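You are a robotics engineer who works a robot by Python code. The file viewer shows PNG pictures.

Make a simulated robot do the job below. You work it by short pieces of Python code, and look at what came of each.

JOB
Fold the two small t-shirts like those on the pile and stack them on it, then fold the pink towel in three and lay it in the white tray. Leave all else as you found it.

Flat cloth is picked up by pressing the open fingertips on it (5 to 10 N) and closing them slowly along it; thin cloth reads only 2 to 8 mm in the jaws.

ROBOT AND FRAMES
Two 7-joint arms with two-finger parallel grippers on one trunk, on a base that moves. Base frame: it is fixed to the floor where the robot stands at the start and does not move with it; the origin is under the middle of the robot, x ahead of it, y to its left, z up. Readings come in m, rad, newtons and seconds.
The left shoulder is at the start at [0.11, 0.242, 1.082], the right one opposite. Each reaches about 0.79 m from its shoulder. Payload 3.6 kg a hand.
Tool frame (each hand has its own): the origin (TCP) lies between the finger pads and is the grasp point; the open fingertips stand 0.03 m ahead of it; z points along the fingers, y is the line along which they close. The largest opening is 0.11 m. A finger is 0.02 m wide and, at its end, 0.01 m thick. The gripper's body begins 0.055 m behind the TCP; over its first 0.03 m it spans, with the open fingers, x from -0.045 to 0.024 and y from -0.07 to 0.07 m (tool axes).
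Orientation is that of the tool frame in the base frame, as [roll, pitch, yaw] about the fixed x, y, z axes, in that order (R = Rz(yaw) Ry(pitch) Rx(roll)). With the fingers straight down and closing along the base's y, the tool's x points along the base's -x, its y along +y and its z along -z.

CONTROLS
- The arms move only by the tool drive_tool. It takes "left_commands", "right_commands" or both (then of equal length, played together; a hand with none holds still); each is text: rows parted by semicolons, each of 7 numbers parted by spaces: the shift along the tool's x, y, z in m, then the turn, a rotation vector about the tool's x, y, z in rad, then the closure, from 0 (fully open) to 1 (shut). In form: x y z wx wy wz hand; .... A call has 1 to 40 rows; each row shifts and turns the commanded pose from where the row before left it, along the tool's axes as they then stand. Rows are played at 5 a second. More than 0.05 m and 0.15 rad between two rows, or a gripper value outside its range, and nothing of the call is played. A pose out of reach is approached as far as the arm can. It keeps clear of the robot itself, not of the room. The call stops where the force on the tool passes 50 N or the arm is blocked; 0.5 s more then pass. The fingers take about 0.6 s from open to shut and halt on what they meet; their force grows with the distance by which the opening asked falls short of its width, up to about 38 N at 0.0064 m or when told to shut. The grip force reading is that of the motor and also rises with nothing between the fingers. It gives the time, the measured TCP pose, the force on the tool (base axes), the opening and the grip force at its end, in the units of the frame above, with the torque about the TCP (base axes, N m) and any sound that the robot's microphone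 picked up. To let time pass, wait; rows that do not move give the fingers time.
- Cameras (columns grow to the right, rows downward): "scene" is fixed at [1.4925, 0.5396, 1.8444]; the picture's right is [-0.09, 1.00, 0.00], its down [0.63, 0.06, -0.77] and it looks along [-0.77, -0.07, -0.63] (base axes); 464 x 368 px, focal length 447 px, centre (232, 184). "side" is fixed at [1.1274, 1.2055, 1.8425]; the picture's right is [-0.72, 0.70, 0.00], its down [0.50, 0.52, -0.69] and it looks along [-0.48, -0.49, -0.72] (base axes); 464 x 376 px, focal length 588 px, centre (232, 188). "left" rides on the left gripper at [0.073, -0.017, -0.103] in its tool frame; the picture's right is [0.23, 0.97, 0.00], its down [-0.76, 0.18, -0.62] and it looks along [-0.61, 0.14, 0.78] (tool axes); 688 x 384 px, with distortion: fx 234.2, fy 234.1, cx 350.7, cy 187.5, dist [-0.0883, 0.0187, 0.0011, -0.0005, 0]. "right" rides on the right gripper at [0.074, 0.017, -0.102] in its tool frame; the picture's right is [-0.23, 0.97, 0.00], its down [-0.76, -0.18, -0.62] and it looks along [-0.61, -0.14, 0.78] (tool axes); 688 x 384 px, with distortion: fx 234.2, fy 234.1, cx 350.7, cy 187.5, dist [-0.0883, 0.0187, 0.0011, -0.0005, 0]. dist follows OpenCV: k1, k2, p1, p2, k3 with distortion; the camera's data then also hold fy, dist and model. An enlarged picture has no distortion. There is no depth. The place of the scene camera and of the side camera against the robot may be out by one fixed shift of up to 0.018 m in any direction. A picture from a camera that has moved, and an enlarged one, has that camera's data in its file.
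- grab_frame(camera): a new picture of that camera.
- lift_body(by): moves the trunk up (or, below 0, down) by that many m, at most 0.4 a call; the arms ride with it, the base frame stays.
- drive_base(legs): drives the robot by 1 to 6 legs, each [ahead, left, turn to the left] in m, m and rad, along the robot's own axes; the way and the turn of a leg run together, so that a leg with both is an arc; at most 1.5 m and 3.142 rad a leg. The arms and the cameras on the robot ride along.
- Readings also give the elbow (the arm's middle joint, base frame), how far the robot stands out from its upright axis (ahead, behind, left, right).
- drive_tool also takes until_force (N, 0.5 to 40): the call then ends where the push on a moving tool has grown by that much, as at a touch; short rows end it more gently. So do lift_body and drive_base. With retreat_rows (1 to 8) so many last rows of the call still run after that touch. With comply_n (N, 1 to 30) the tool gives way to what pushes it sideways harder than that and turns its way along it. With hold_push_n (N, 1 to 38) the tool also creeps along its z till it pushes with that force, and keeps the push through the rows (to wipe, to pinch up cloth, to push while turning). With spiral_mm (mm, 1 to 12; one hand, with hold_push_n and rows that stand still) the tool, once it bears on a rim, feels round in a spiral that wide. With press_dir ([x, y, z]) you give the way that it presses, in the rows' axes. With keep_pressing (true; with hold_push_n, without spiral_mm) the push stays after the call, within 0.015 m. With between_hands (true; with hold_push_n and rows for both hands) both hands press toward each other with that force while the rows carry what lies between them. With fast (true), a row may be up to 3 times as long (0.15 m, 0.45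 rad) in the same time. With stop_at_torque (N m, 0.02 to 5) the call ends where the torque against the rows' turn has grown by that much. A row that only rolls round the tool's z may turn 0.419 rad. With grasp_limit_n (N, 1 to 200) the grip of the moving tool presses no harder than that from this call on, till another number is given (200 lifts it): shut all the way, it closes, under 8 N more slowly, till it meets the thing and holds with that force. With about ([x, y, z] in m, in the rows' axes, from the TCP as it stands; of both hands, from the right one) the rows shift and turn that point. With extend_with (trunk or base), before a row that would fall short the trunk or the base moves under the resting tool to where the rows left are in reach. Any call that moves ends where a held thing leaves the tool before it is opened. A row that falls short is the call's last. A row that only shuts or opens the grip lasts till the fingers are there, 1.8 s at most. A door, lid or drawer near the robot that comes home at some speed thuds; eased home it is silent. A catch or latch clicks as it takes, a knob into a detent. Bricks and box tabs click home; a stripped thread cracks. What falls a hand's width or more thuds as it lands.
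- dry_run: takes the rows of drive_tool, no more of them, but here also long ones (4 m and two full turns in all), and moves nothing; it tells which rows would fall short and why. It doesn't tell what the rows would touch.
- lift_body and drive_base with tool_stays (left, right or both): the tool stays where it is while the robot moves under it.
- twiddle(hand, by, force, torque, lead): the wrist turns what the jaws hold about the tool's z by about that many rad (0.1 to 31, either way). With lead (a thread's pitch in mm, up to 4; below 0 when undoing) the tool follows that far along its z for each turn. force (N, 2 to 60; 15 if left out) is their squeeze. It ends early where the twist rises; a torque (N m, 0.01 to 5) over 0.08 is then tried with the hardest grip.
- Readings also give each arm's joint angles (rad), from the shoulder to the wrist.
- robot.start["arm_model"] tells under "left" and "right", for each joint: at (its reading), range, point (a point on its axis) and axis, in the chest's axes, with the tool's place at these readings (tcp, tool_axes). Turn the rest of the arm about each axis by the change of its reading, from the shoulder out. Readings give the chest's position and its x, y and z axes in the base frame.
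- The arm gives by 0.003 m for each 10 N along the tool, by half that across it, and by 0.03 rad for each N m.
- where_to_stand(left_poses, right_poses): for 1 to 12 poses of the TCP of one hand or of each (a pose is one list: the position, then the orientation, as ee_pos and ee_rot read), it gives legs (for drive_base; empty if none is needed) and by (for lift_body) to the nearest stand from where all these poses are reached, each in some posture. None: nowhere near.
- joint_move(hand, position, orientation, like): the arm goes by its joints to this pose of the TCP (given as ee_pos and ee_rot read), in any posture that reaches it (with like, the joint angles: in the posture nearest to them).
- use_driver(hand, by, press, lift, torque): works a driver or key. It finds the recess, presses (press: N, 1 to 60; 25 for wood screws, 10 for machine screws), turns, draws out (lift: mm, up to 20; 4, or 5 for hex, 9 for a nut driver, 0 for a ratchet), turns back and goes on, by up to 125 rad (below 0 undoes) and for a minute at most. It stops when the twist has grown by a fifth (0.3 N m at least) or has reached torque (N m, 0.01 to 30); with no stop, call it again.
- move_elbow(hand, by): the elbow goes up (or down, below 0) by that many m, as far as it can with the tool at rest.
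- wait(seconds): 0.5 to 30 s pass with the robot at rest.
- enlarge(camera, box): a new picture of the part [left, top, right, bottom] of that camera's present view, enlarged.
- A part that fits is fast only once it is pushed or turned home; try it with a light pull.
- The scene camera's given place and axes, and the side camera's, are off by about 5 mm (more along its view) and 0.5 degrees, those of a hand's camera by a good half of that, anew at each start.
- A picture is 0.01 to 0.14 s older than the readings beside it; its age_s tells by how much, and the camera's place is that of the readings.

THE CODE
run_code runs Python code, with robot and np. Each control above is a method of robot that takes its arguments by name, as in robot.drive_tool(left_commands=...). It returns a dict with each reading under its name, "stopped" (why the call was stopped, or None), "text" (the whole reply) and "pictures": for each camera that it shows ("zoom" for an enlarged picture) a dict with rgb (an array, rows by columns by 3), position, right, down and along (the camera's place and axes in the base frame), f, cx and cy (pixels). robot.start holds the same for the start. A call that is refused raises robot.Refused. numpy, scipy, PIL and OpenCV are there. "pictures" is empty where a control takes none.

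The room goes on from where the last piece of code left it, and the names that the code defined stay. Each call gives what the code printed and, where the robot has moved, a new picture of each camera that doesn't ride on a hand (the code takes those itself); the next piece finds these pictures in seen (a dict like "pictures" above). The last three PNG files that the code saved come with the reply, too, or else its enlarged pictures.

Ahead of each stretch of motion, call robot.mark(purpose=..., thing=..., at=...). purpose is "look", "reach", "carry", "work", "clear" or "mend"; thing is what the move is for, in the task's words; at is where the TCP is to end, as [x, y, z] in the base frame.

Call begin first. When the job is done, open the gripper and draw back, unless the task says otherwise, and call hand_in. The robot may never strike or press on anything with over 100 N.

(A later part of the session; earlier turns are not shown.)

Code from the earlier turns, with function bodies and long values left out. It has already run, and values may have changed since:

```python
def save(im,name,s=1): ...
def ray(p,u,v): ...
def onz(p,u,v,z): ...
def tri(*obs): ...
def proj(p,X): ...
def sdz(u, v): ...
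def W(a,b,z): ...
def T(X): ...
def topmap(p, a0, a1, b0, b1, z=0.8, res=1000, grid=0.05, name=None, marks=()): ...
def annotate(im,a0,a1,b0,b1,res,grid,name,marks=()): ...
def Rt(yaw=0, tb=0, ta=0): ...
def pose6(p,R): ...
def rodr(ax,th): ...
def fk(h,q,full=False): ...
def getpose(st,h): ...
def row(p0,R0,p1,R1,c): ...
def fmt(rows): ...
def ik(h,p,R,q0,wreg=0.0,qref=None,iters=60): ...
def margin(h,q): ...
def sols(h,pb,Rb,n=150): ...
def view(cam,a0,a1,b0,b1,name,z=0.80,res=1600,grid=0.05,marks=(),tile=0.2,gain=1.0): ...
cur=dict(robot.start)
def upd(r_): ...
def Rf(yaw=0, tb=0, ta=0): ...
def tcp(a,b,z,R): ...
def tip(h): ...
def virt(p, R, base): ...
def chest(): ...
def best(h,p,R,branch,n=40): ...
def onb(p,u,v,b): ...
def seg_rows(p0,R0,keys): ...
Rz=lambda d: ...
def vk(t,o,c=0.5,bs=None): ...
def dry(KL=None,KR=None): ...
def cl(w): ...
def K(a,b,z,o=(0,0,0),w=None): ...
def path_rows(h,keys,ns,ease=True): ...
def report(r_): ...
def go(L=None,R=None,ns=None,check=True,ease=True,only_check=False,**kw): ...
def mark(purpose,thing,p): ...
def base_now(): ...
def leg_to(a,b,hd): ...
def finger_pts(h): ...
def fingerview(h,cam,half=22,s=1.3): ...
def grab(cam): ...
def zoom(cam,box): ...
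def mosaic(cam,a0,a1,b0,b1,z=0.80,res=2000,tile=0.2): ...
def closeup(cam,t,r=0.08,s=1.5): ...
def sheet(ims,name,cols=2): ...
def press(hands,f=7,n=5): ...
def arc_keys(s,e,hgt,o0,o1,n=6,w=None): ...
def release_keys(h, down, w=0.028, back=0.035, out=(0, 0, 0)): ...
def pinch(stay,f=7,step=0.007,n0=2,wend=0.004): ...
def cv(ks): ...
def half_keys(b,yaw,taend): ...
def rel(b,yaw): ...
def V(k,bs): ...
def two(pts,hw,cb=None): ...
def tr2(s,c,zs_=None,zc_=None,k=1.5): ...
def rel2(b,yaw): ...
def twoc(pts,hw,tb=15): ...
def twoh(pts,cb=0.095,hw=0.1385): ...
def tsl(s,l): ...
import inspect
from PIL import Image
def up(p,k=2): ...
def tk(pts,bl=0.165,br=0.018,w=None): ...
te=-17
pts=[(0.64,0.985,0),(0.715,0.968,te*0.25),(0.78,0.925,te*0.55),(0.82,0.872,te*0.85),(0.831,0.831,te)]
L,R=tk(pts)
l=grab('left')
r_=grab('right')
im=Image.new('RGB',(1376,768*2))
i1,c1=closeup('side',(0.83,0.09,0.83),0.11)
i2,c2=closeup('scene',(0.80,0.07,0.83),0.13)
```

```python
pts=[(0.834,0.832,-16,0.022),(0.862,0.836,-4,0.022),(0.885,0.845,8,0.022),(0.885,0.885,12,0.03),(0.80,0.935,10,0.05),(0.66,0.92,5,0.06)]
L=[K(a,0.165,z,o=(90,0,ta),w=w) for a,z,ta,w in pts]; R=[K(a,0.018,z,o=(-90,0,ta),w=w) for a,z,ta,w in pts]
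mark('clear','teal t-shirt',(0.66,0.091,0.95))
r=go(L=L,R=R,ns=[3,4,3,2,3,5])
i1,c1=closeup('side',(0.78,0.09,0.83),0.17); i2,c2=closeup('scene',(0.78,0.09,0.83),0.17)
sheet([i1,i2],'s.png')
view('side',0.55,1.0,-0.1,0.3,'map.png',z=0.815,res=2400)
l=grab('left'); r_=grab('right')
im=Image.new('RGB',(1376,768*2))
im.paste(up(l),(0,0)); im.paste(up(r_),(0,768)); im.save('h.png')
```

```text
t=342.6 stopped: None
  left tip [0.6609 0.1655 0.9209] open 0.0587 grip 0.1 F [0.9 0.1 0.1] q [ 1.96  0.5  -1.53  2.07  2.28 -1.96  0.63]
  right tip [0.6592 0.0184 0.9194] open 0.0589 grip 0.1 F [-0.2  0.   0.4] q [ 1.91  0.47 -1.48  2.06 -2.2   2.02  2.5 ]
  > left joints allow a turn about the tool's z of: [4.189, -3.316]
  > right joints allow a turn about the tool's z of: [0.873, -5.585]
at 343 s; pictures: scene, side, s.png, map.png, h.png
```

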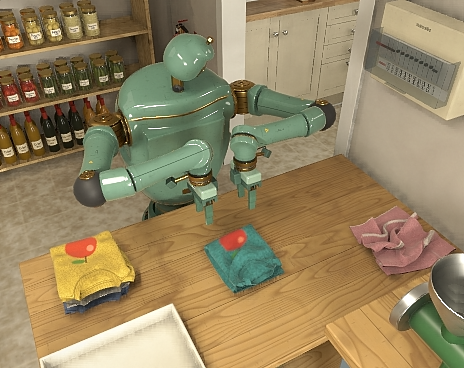

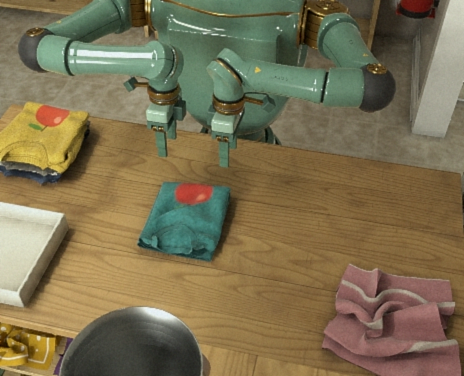

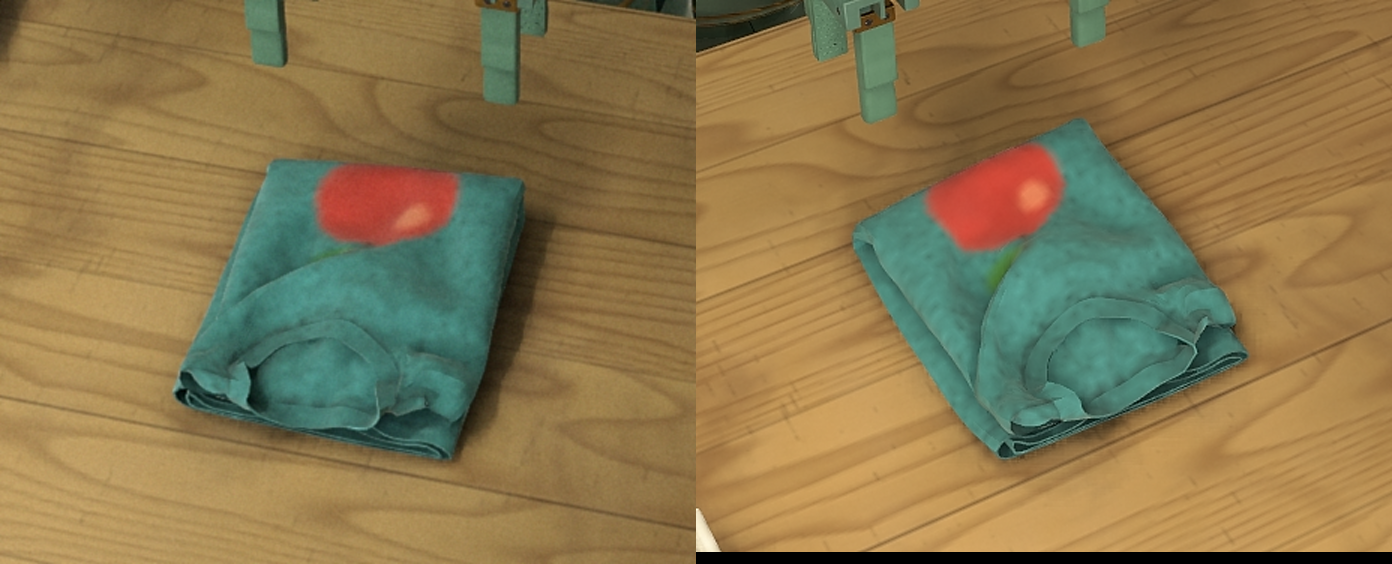

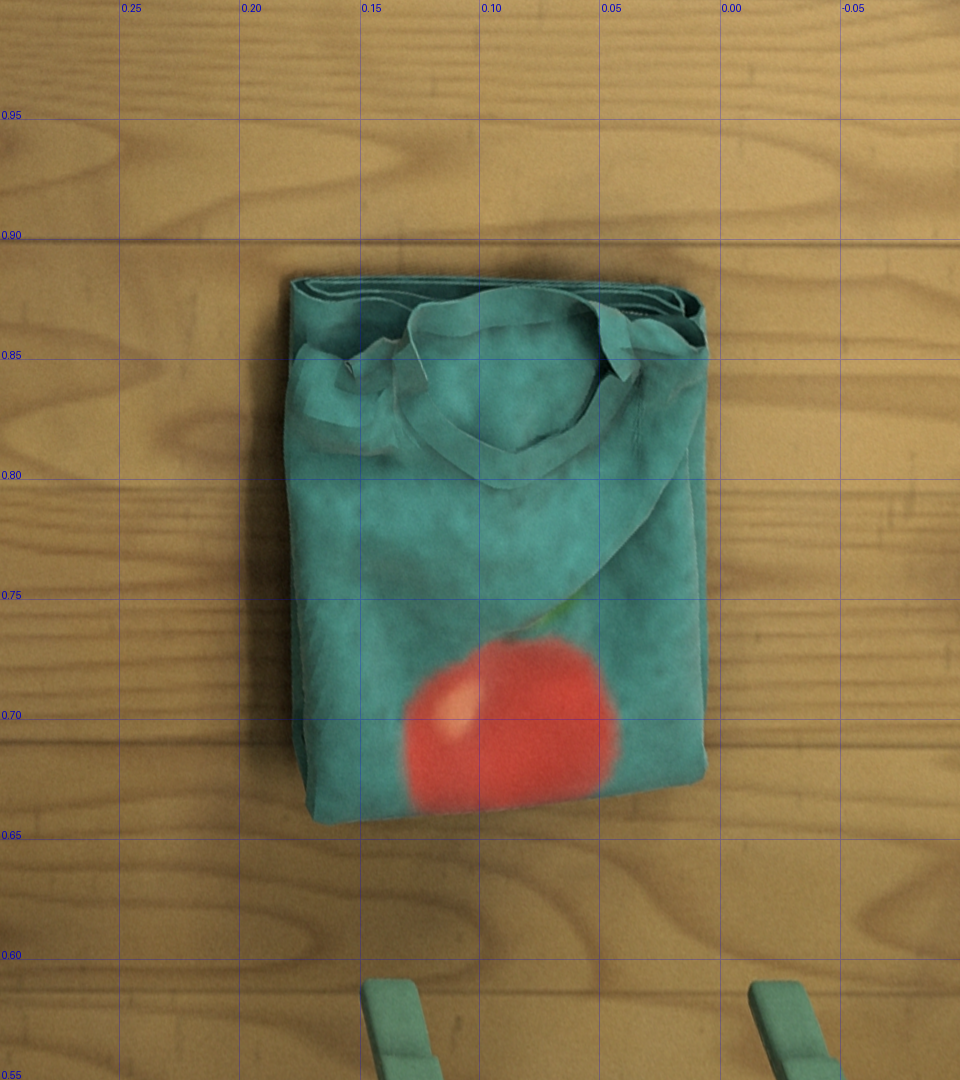

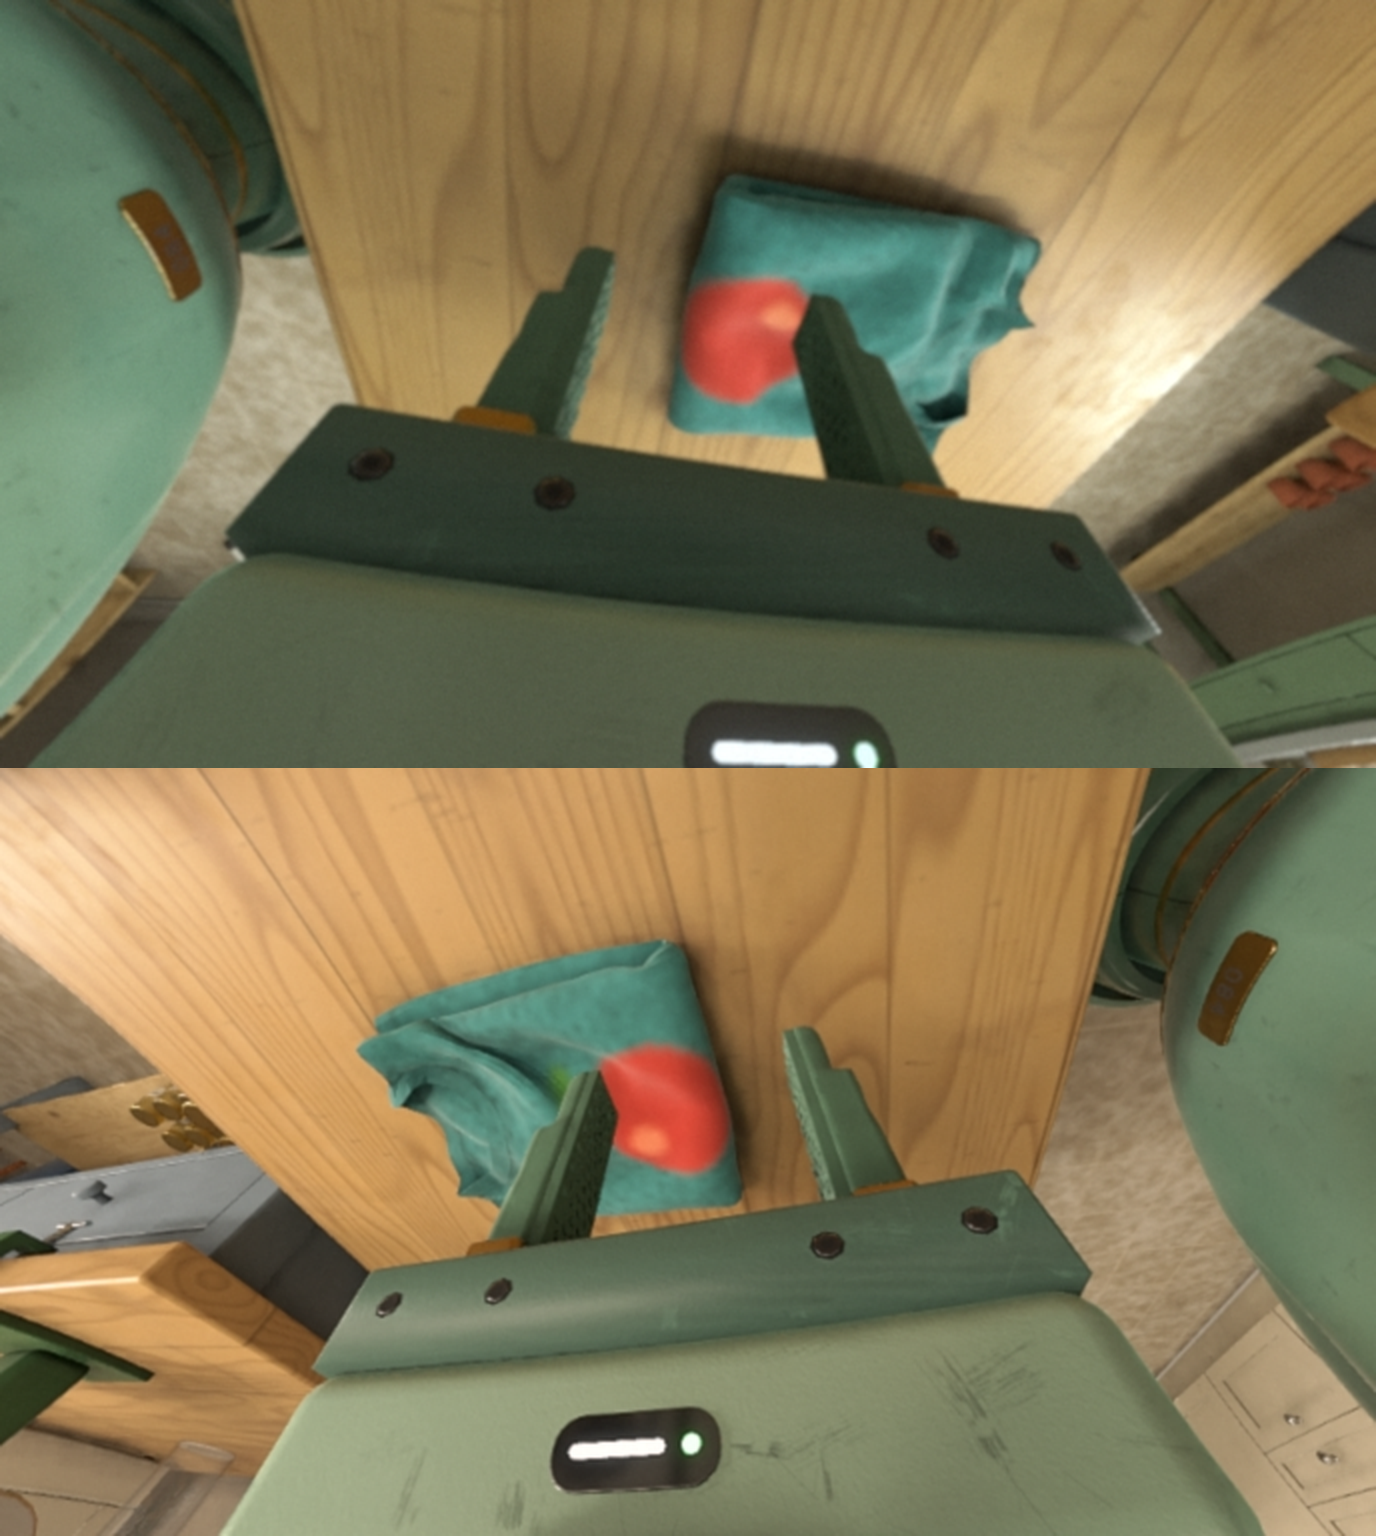

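```python
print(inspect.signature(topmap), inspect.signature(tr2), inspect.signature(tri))
m1=topmap(l,0.6,0.92,-0.05,0.25,z=0.818,res=2000,name='m1.png') 
m2=topmap(r_,0.6,0.92,-0.05,0.25,z=0.818,res=2000,name='m2.png')
sheet([Image.open('m1.png'),Image.open('m2.png')],'s.png') if False else None
a=Image.open('m1.png');b=Image.open('m2.png');im=Image.new('RGB',(a.width+b.width,a.height));im.paste(a,(0,0));im.paste(b,(a.width,0));im.save('s.png')
print('L corner',T(tri([(l,(730/2,178/2)),(r_,(740/2,(1200-768)/2))]) ) if False else '')
```

```text
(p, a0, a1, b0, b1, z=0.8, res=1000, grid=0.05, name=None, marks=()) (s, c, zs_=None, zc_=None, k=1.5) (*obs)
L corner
at 343 s; pictures: m1.png, m2.png, s.png
```

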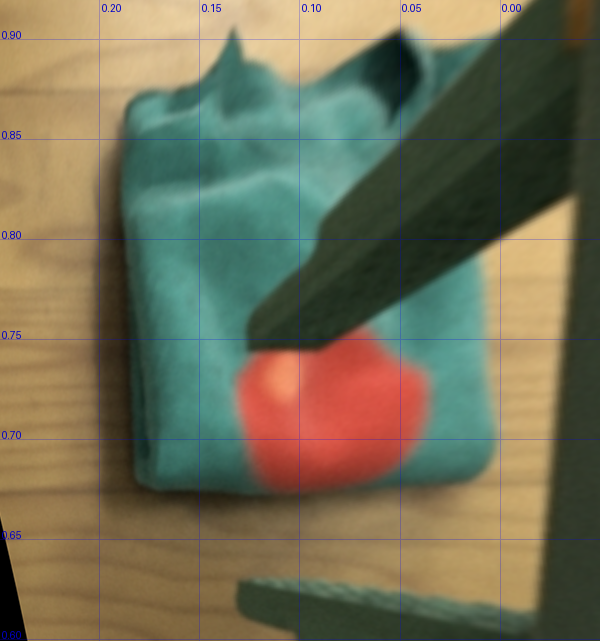

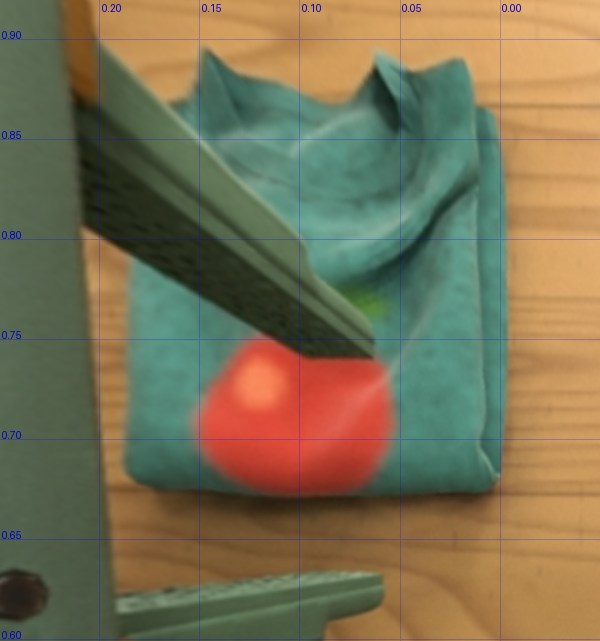

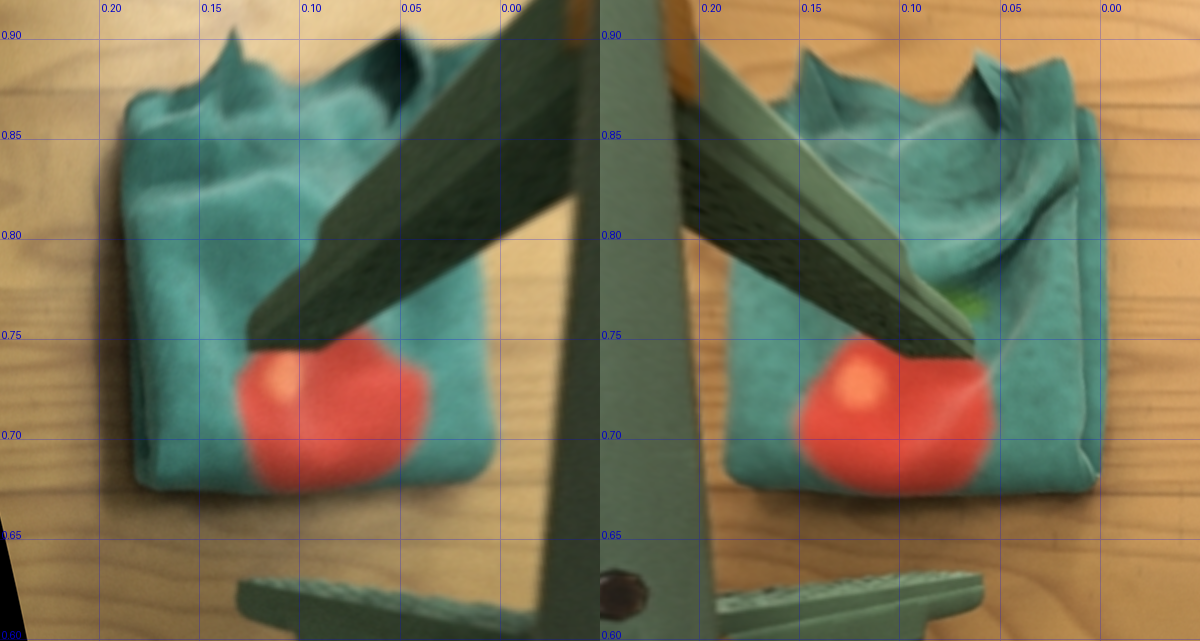

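```python
pts=[(0.676,0.865,5),(0.679,0.813,5)]
L=[K(a,0.157,z,o=(90,0,ta),w=0.06) for a,z,ta in pts]; R=[K(a,0.026,z,o=(-90,0,ta),w=0.06) for a,z,ta in pts]
mark('reach','teal t-shirt',(0.677,0.091,0.84))
r=go(L=L,R=R,ns=[3,4])
if r is not None:
    r=pinch({'left':(1,0),'right':(1,0)},n0=3,wend=0.007)
i1,c1=closeup('side',(0.76,0.09,0.83),0.17); i2,c2=closeup('scene',(0.76,0.09,0.83),0.17)
sheet([i1,i2],'s.png')
l=grab('left'); r_=grab('right')
im=Image.new('RGB',(1376,768*2))
im.paste(up(l),(0,0)); im.paste(up(r_),(0,768)); im.save('h.png')
```

```text
t=344.4 stopped: None
  left tip [0.6784 0.1575 0.8131] open 0.0588 grip 0.2 F [ 1.3 -0.2  0.8] q [ 1.68  0.47 -1.59  1.99  1.93 -1.88  0.56]
  right tip [0.679  0.0261 0.8137] open 0.0590 grip 0.1 F [-0.3 -0.1  0.6] q [ 1.7   0.44 -1.62  1.97 -2.37  1.84  2.53]
  > left joints allow a turn about the tool's z of: [4.014, -2.618]
  > right joints allow a turn about the tool's z of: [0.873, -5.76]
t=352.0 stopped: None
  left tip [0.704  0.1563 0.8103] open 0.0086 grip 17.2 F [-0.1 -1.5  7.2] q [ 1.66  0.45 -1.56  1.88  1.92 -1.86  0.46]
  right tip [0.7053 0.0262 0.8094] open 0.0078 grip 18.2 F [-2.4  1.8  6.8] q [ 1.7   0.42 -1.62  1.86 -2.36  1.82  2.45]
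  > left joints allow a turn about the tool's z of: [3.84, -2.618]
  > right joints allow a turn about the tool's z of: [0.873, -5.76]
at 352 s; pictures: scene, side, s.png, h.png
```

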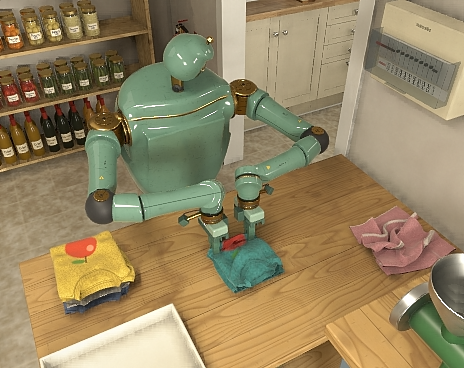

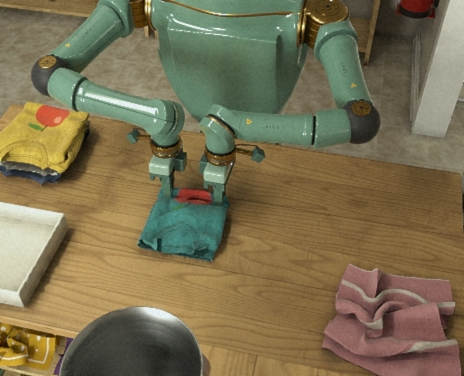

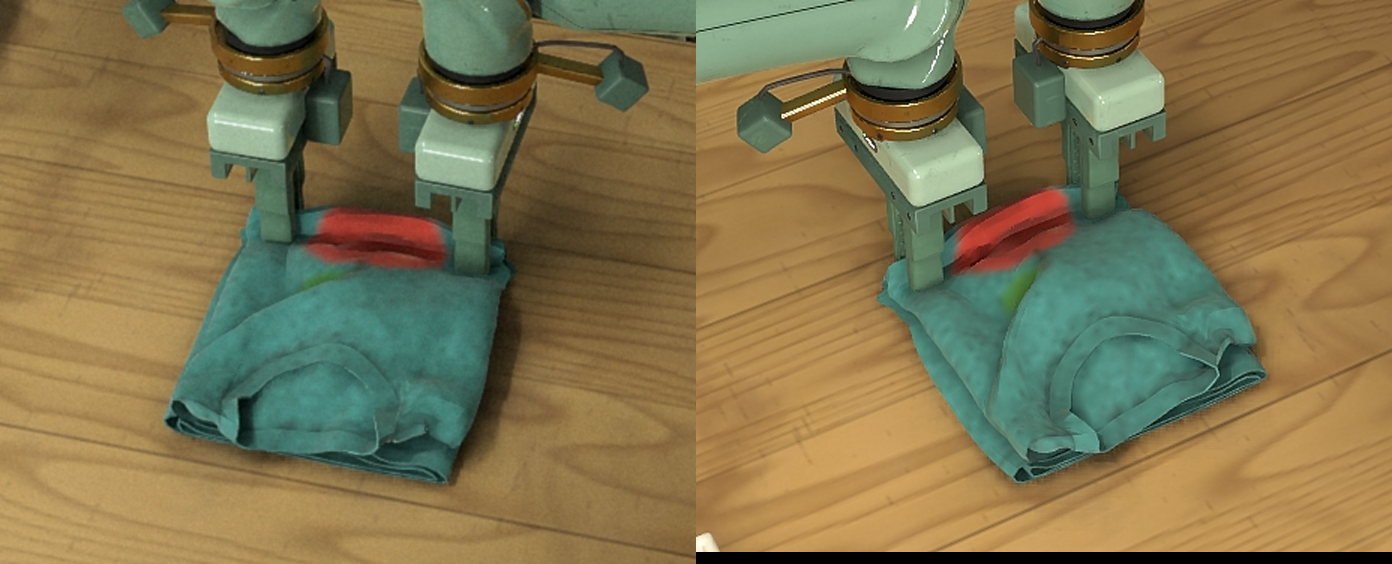

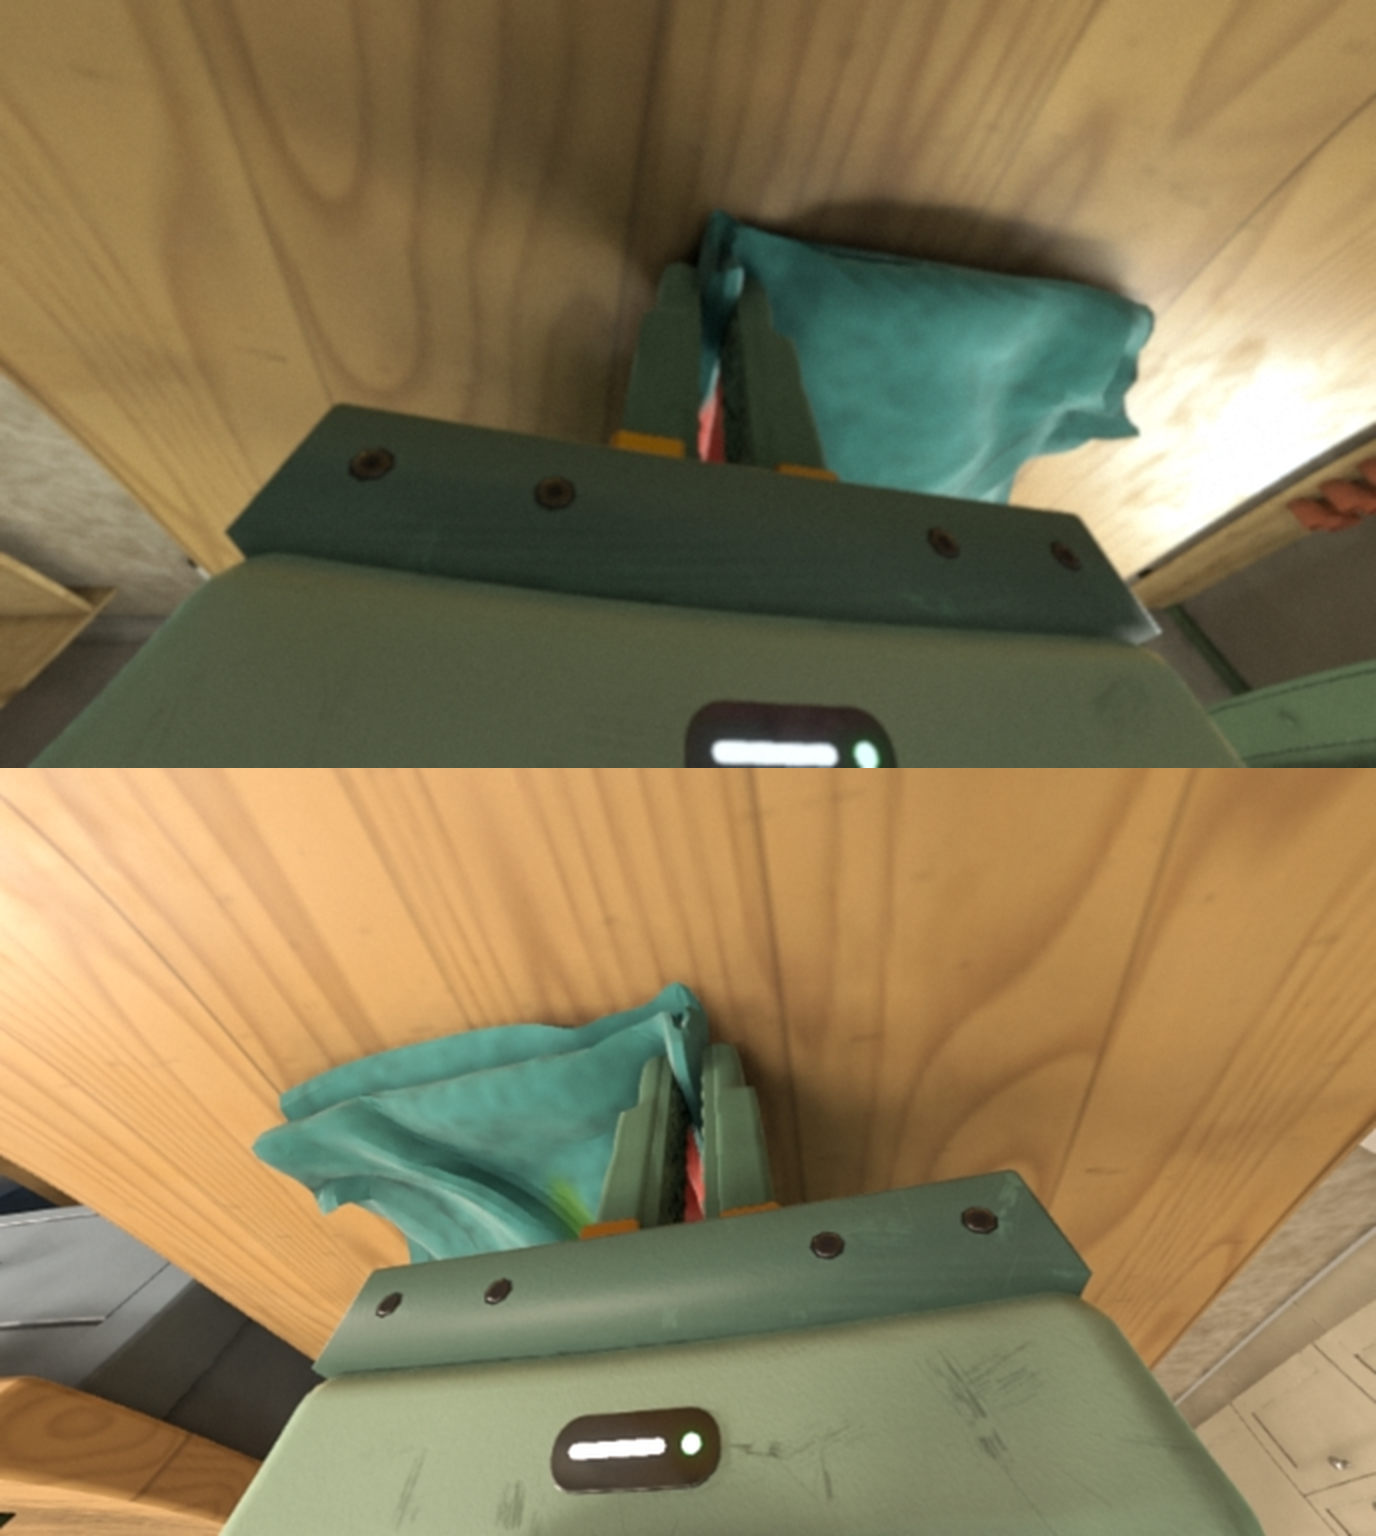

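```python
def tw(pts,w=None):
    L=[K(a,b+hw,z,o=(90,0,ta),w=w) for a,b,z,ta,hw in pts]; R=[K(a,b-hw,z,o=(-90,0,ta),w=w) for a,b,z,ta,hw in pts]
    return L,R
L,R=tw([(0.712,0.091,0.86,8,0.067),(0.762,0.091,0.95,14,0.070),(0.83,0.085,1.03,19,0.0708),(0.872,0.045,1.085,22,0.0708),(0.885,0.008,1.105,23,0.0708)])
mark('carry','teal t-shirt',(0.875,0.008,1.13))
r=go(L=L,R=R,ns=[4,5,5,4,3])
i1,c1=closeup('side',(0.88,0.0,1.0),0.17); i2,c2=closeup('scene',(0.88,0.0,1.0),0.17)
sheet([i1,i2],'s.png')
```

```text
t=357.4 stopped: None
  left tip [0.8867 0.0768 1.101 ] open 0.0082 grip 15.1 F [ 0.1 -0.6 -0.4] q [ 2.16 -0.1  -1.33  0.75  2.07 -2.1  -0.02]
  right tip [ 0.8845 -0.0631  1.1007] open 0.0072 grip 16.2 F [-0.6  1.3  0.3] q [ 2.25  0.4  -1.56  1.21 -2.2   1.96  1.74]
  > left joints allow a turn about the tool's z of: [2.967, -3.316]
  > right joints allow a turn about the tool's z of: [1.571, -4.712]
at 358 s; pictures: scene, side, s.png
```

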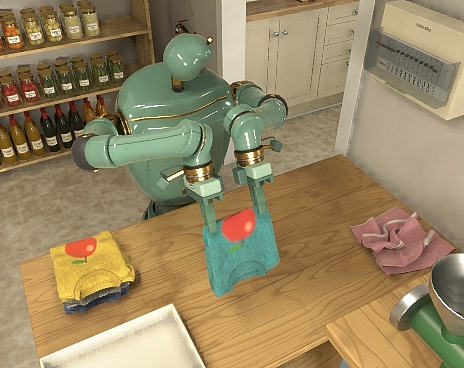

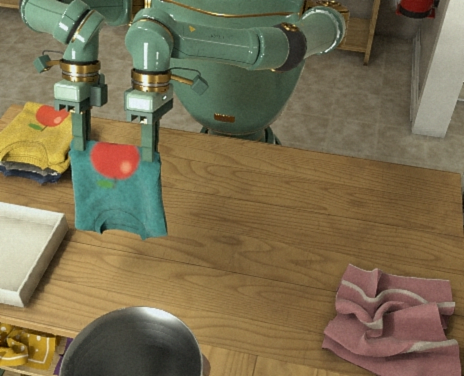

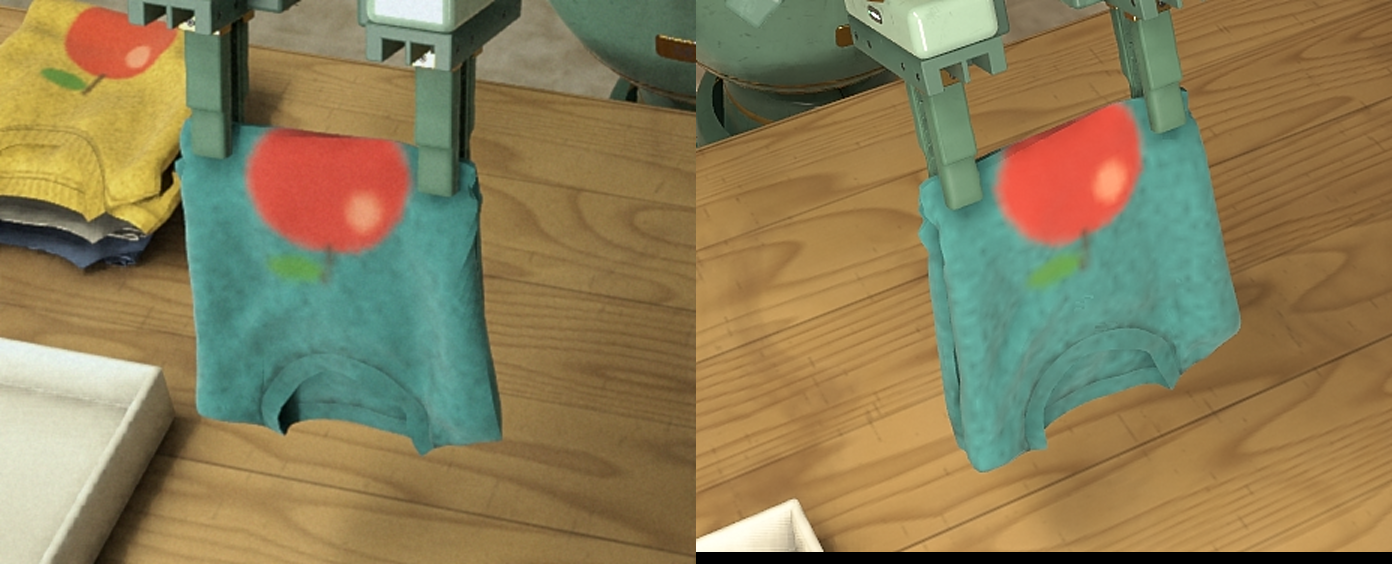

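```python
for s_,c_ in [((287,434),(1040-696,450)),((430,453),(1176-696,388)),((200,412),(983-696,470)),((500,441),(1239-696,328))]:
    print(tr2(s_,c_,c1,c2))
j1,d1=closeup('side',(0.63,-0.33,0.85),0.16); j2,d2=closeup('scene',(0.63,-0.33,0.85),0.16)
sheet([j1,j2],'s.png')
```

```text
Traceback (most recent call last):
  File "code100", line 3, in <module>
    print(tr2(s_,c_,c1,c2))
          ~~~^^^^^^^^^^^^^
  File "code45", line 3, in tr2
    X,e=tri(((zs_ or zs)[1],s[0]/k,s[1]/k),((zc_ or zc)[1],c[0]/k,c[1]/k));return T(X).round(4),e
             ~~~~~~~~~~~^^^
KeyError: 1
at 358 s; pictures: none, as the robot has not moved
```

```python
for s_,c_ in [((287,434),(1040-696,450)),((430,453),(1176-696,388)),((200,412),(983-696,470)),((500,441),(1239-696,328))]:
    print(tr2(s_,c_,(i1,c1),(i2,c2)))
zs=closeup('side',(0.63,-0.33,0.85),0.16); zc=closeup('scene',(0.63,-0.33,0.85),0.16)
sheet([zs[0],zc[0]],'s.png')
```

```text
(array([ 0.934 , -0.0328,  0.9137]), [0.0007, 0.0007])
(array([0.9375, 0.0615, 0.9239]), [0.0004, 0.0004])
(array([ 0.9484, -0.0786,  0.9396]), [0.0008, 0.0008])
(array([0.9363, 0.108 , 0.9506]), [0.0021, 0.0021])
at 358 s; pictures: s.png
```

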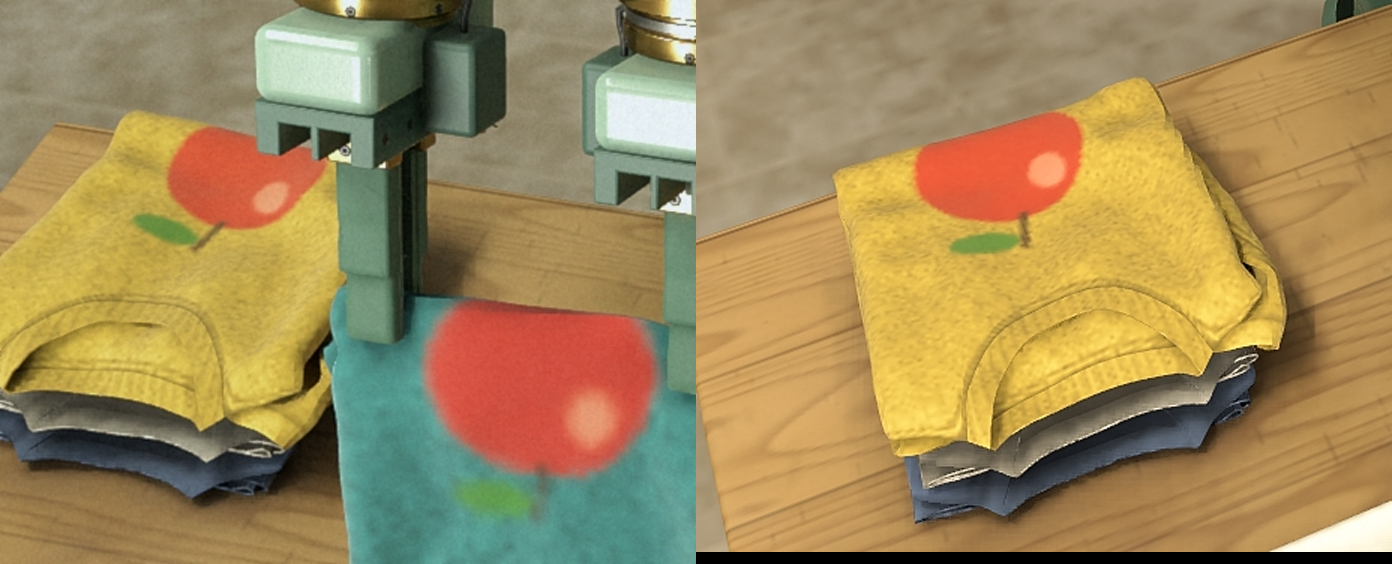

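```python
for s_,c_ in [((222,430),(1205-696,375)),((195,248),(1026-696,246)),((134,222),(949-696,247)),((3,390),(990-696,448)),((125,113),(836-696,175)),((270,198),(1046-696,170)),((297,395),(1232-696,340)),((280,448),(1278-696,348))]:
    print(tr2(s_,c_,zs,zc))
bs=(0.06,-0.25,0)
print(leg_to(*bs))
```

```text
(array([ 0.7211, -0.2729,  0.8386]), [0.0011, 0.0011])
(array([ 0.6106, -0.335 ,  0.8593]), [0.0002, 0.0002])
(array([ 0.6029, -0.372 ,  0.8674]), [0.0025, 0.0025])
(array([ 0.7343, -0.3831,  0.859 ]), [0.001, 0.001])
(array([ 0.5241, -0.4154,  0.8725]), [0.0009, 0.0009])
(array([ 0.5638, -0.3117,  0.8617]), [0.0009, 0.0009])
(array([ 0.6866, -0.251 ,  0.8268]), [0.0079, 0.0079])
(array([ 0.73  , -0.2346,  0.8452]), [0.0008, 0.0008])
[-0.16035287179883734, -0.3349445696227259, 0.0019586531581288202]
at 358 s; pictures: none, as the robot has not moved
```

```python
mark('carry','teal t-shirt',(0.715,-0.33,1.13))
upd(robot.drive_base(legs=[leg_to(0.06,-0.25,0)]))
print(base_now(),tip('left'),tip('right'),cur['stopped'])
zs=closeup('side',(0.7,-0.3,0.95),0.2); zc=closeup('scene',(0.7,-0.33,0.95),0.2)
sheet([zs[0],zc[0]],'s.png')
hw=0.0708
lay=[(0.712,-0.331,1.062,24,hw),(0.668,-0.331,1.028,28,hw),(0.605,-0.331,0.975,32,hw),(0.562,-0.331,0.918,35,hw),(0.543,-0.331,0.879,36,hw)]
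L,R=tw(lay); go(L=L,R=R,ns=[3,4,5,5,4],only_check=True)
```

```text
[ 0.0627 -0.2469  0.0024] [ 0.7274 -0.259   1.1011] [ 0.7258 -0.3988  1.1005] None
DRY: every row is in reach
at 362 s; pictures: scene, side, s.png
```

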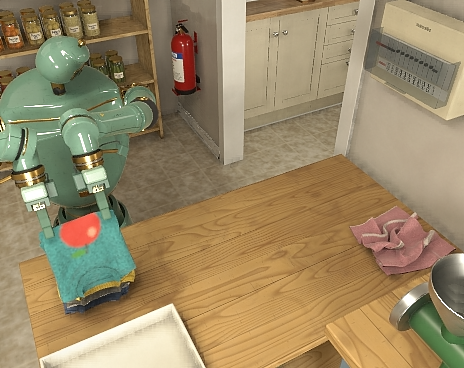

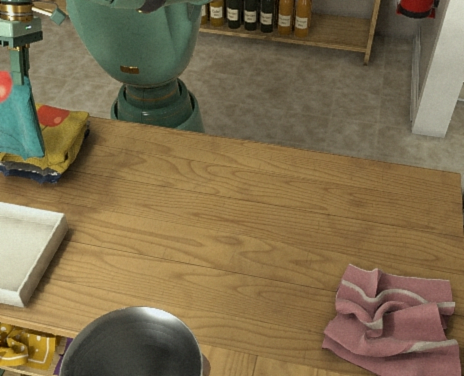

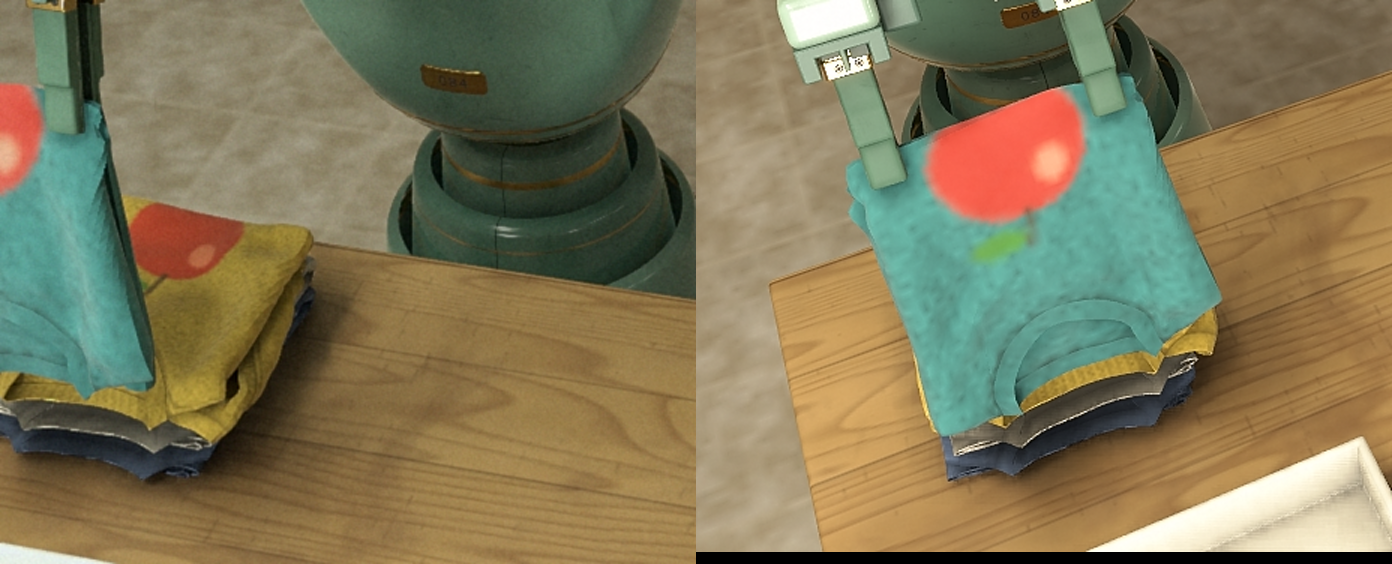

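```python
l=grab('left'); r_=grab('right')
im=Image.new('RGB',(1376,768*2))
im.paste(up(l),(0,0)); im.paste(up(r_),(0,768)); im.save('h.png')
```

```text
at 362 s; pictures: h.png
```

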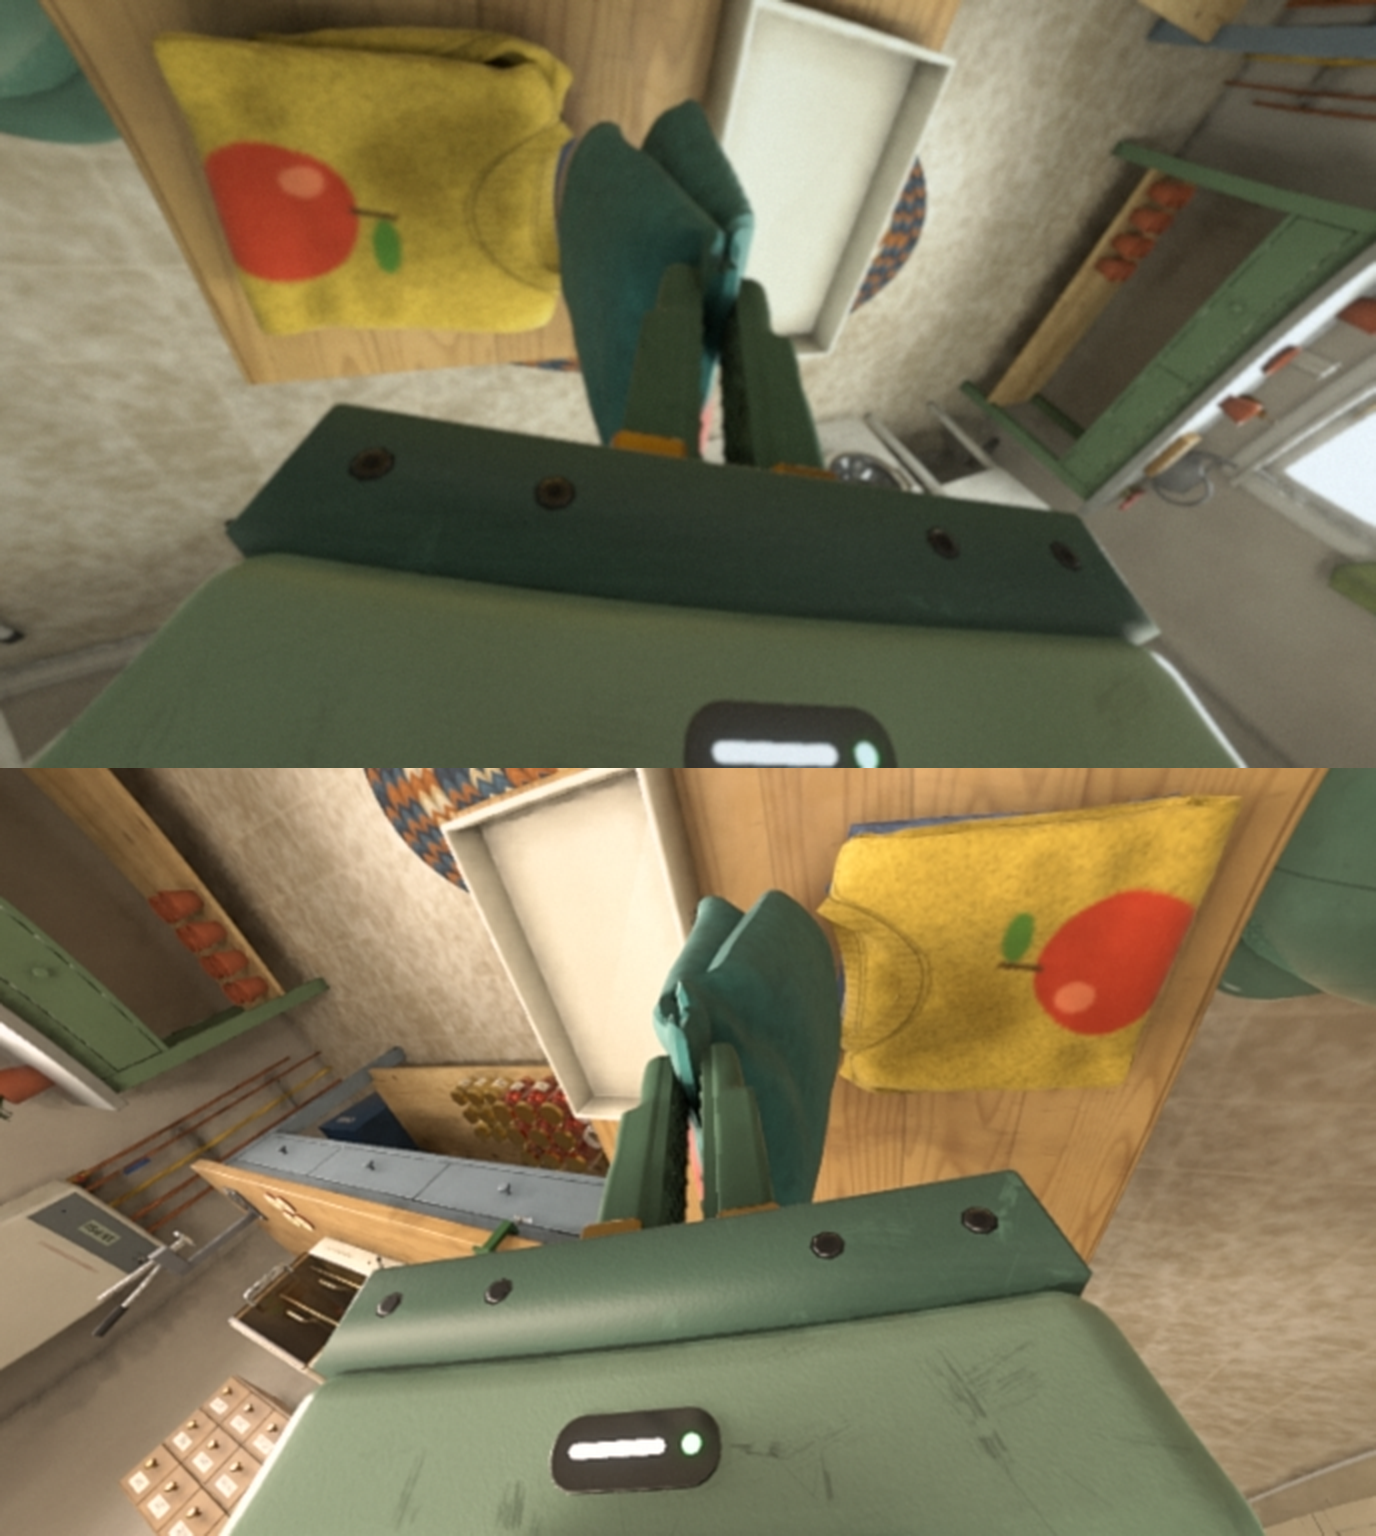

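```python
lay=[(0.722,-0.331,1.05,26,hw),(0.675,-0.331,1.016,30,hw),(0.61,-0.331,0.968,33,hw),(0.564,-0.331,0.916,35,hw),(0.544,-0.331,0.88,36,hw)]
L,R=tw(lay); mark('carry','teal t-shirt',(0.527,-0.331,0.904))
r=go(L=L,R=R,ns=[4,4,5,5,4])
zs=closeup('side',(0.63,-0.3,0.87),0.17); zc=closeup('scene',(0.63,-0.33,0.87),0.17)
sheet([zs[0],zc[0]],'s.png')
l=grab('left'); r_=grab('right')
im=Image.new('RGB',(1376,768*2))
im.paste(up(l),(0,0)); im.paste(up(r_),(0,768)); im.save('h.png')
view('scene',0.45,0.8,-0.5,-0.15,'map.png',z=0.87,res=2400)
```

```text
t=366.4 stopped: None
  left tip [ 0.544  -0.2603  0.8797] open 0.0082 grip 14.3 F [ 0.9 -3.2 -0.2] q [ 1.94  0.16 -1.76  2.09  1.63 -1.94  1.03]
  right tip [ 0.544  -0.4006  0.88  ] open 0.0072 grip 16.1 F [-0.3  3.2  0.9] q [ 1.88  0.78 -1.74  2.44 -2.86  1.85  2.7 ]
  > left joints allow a turn about the tool's z of: [4.014, -1.92]
  > right joints allow a turn about the tool's z of: [0.175, -6.283]
at 367 s; pictures: scene, side, s.png, h.png, map.png
```

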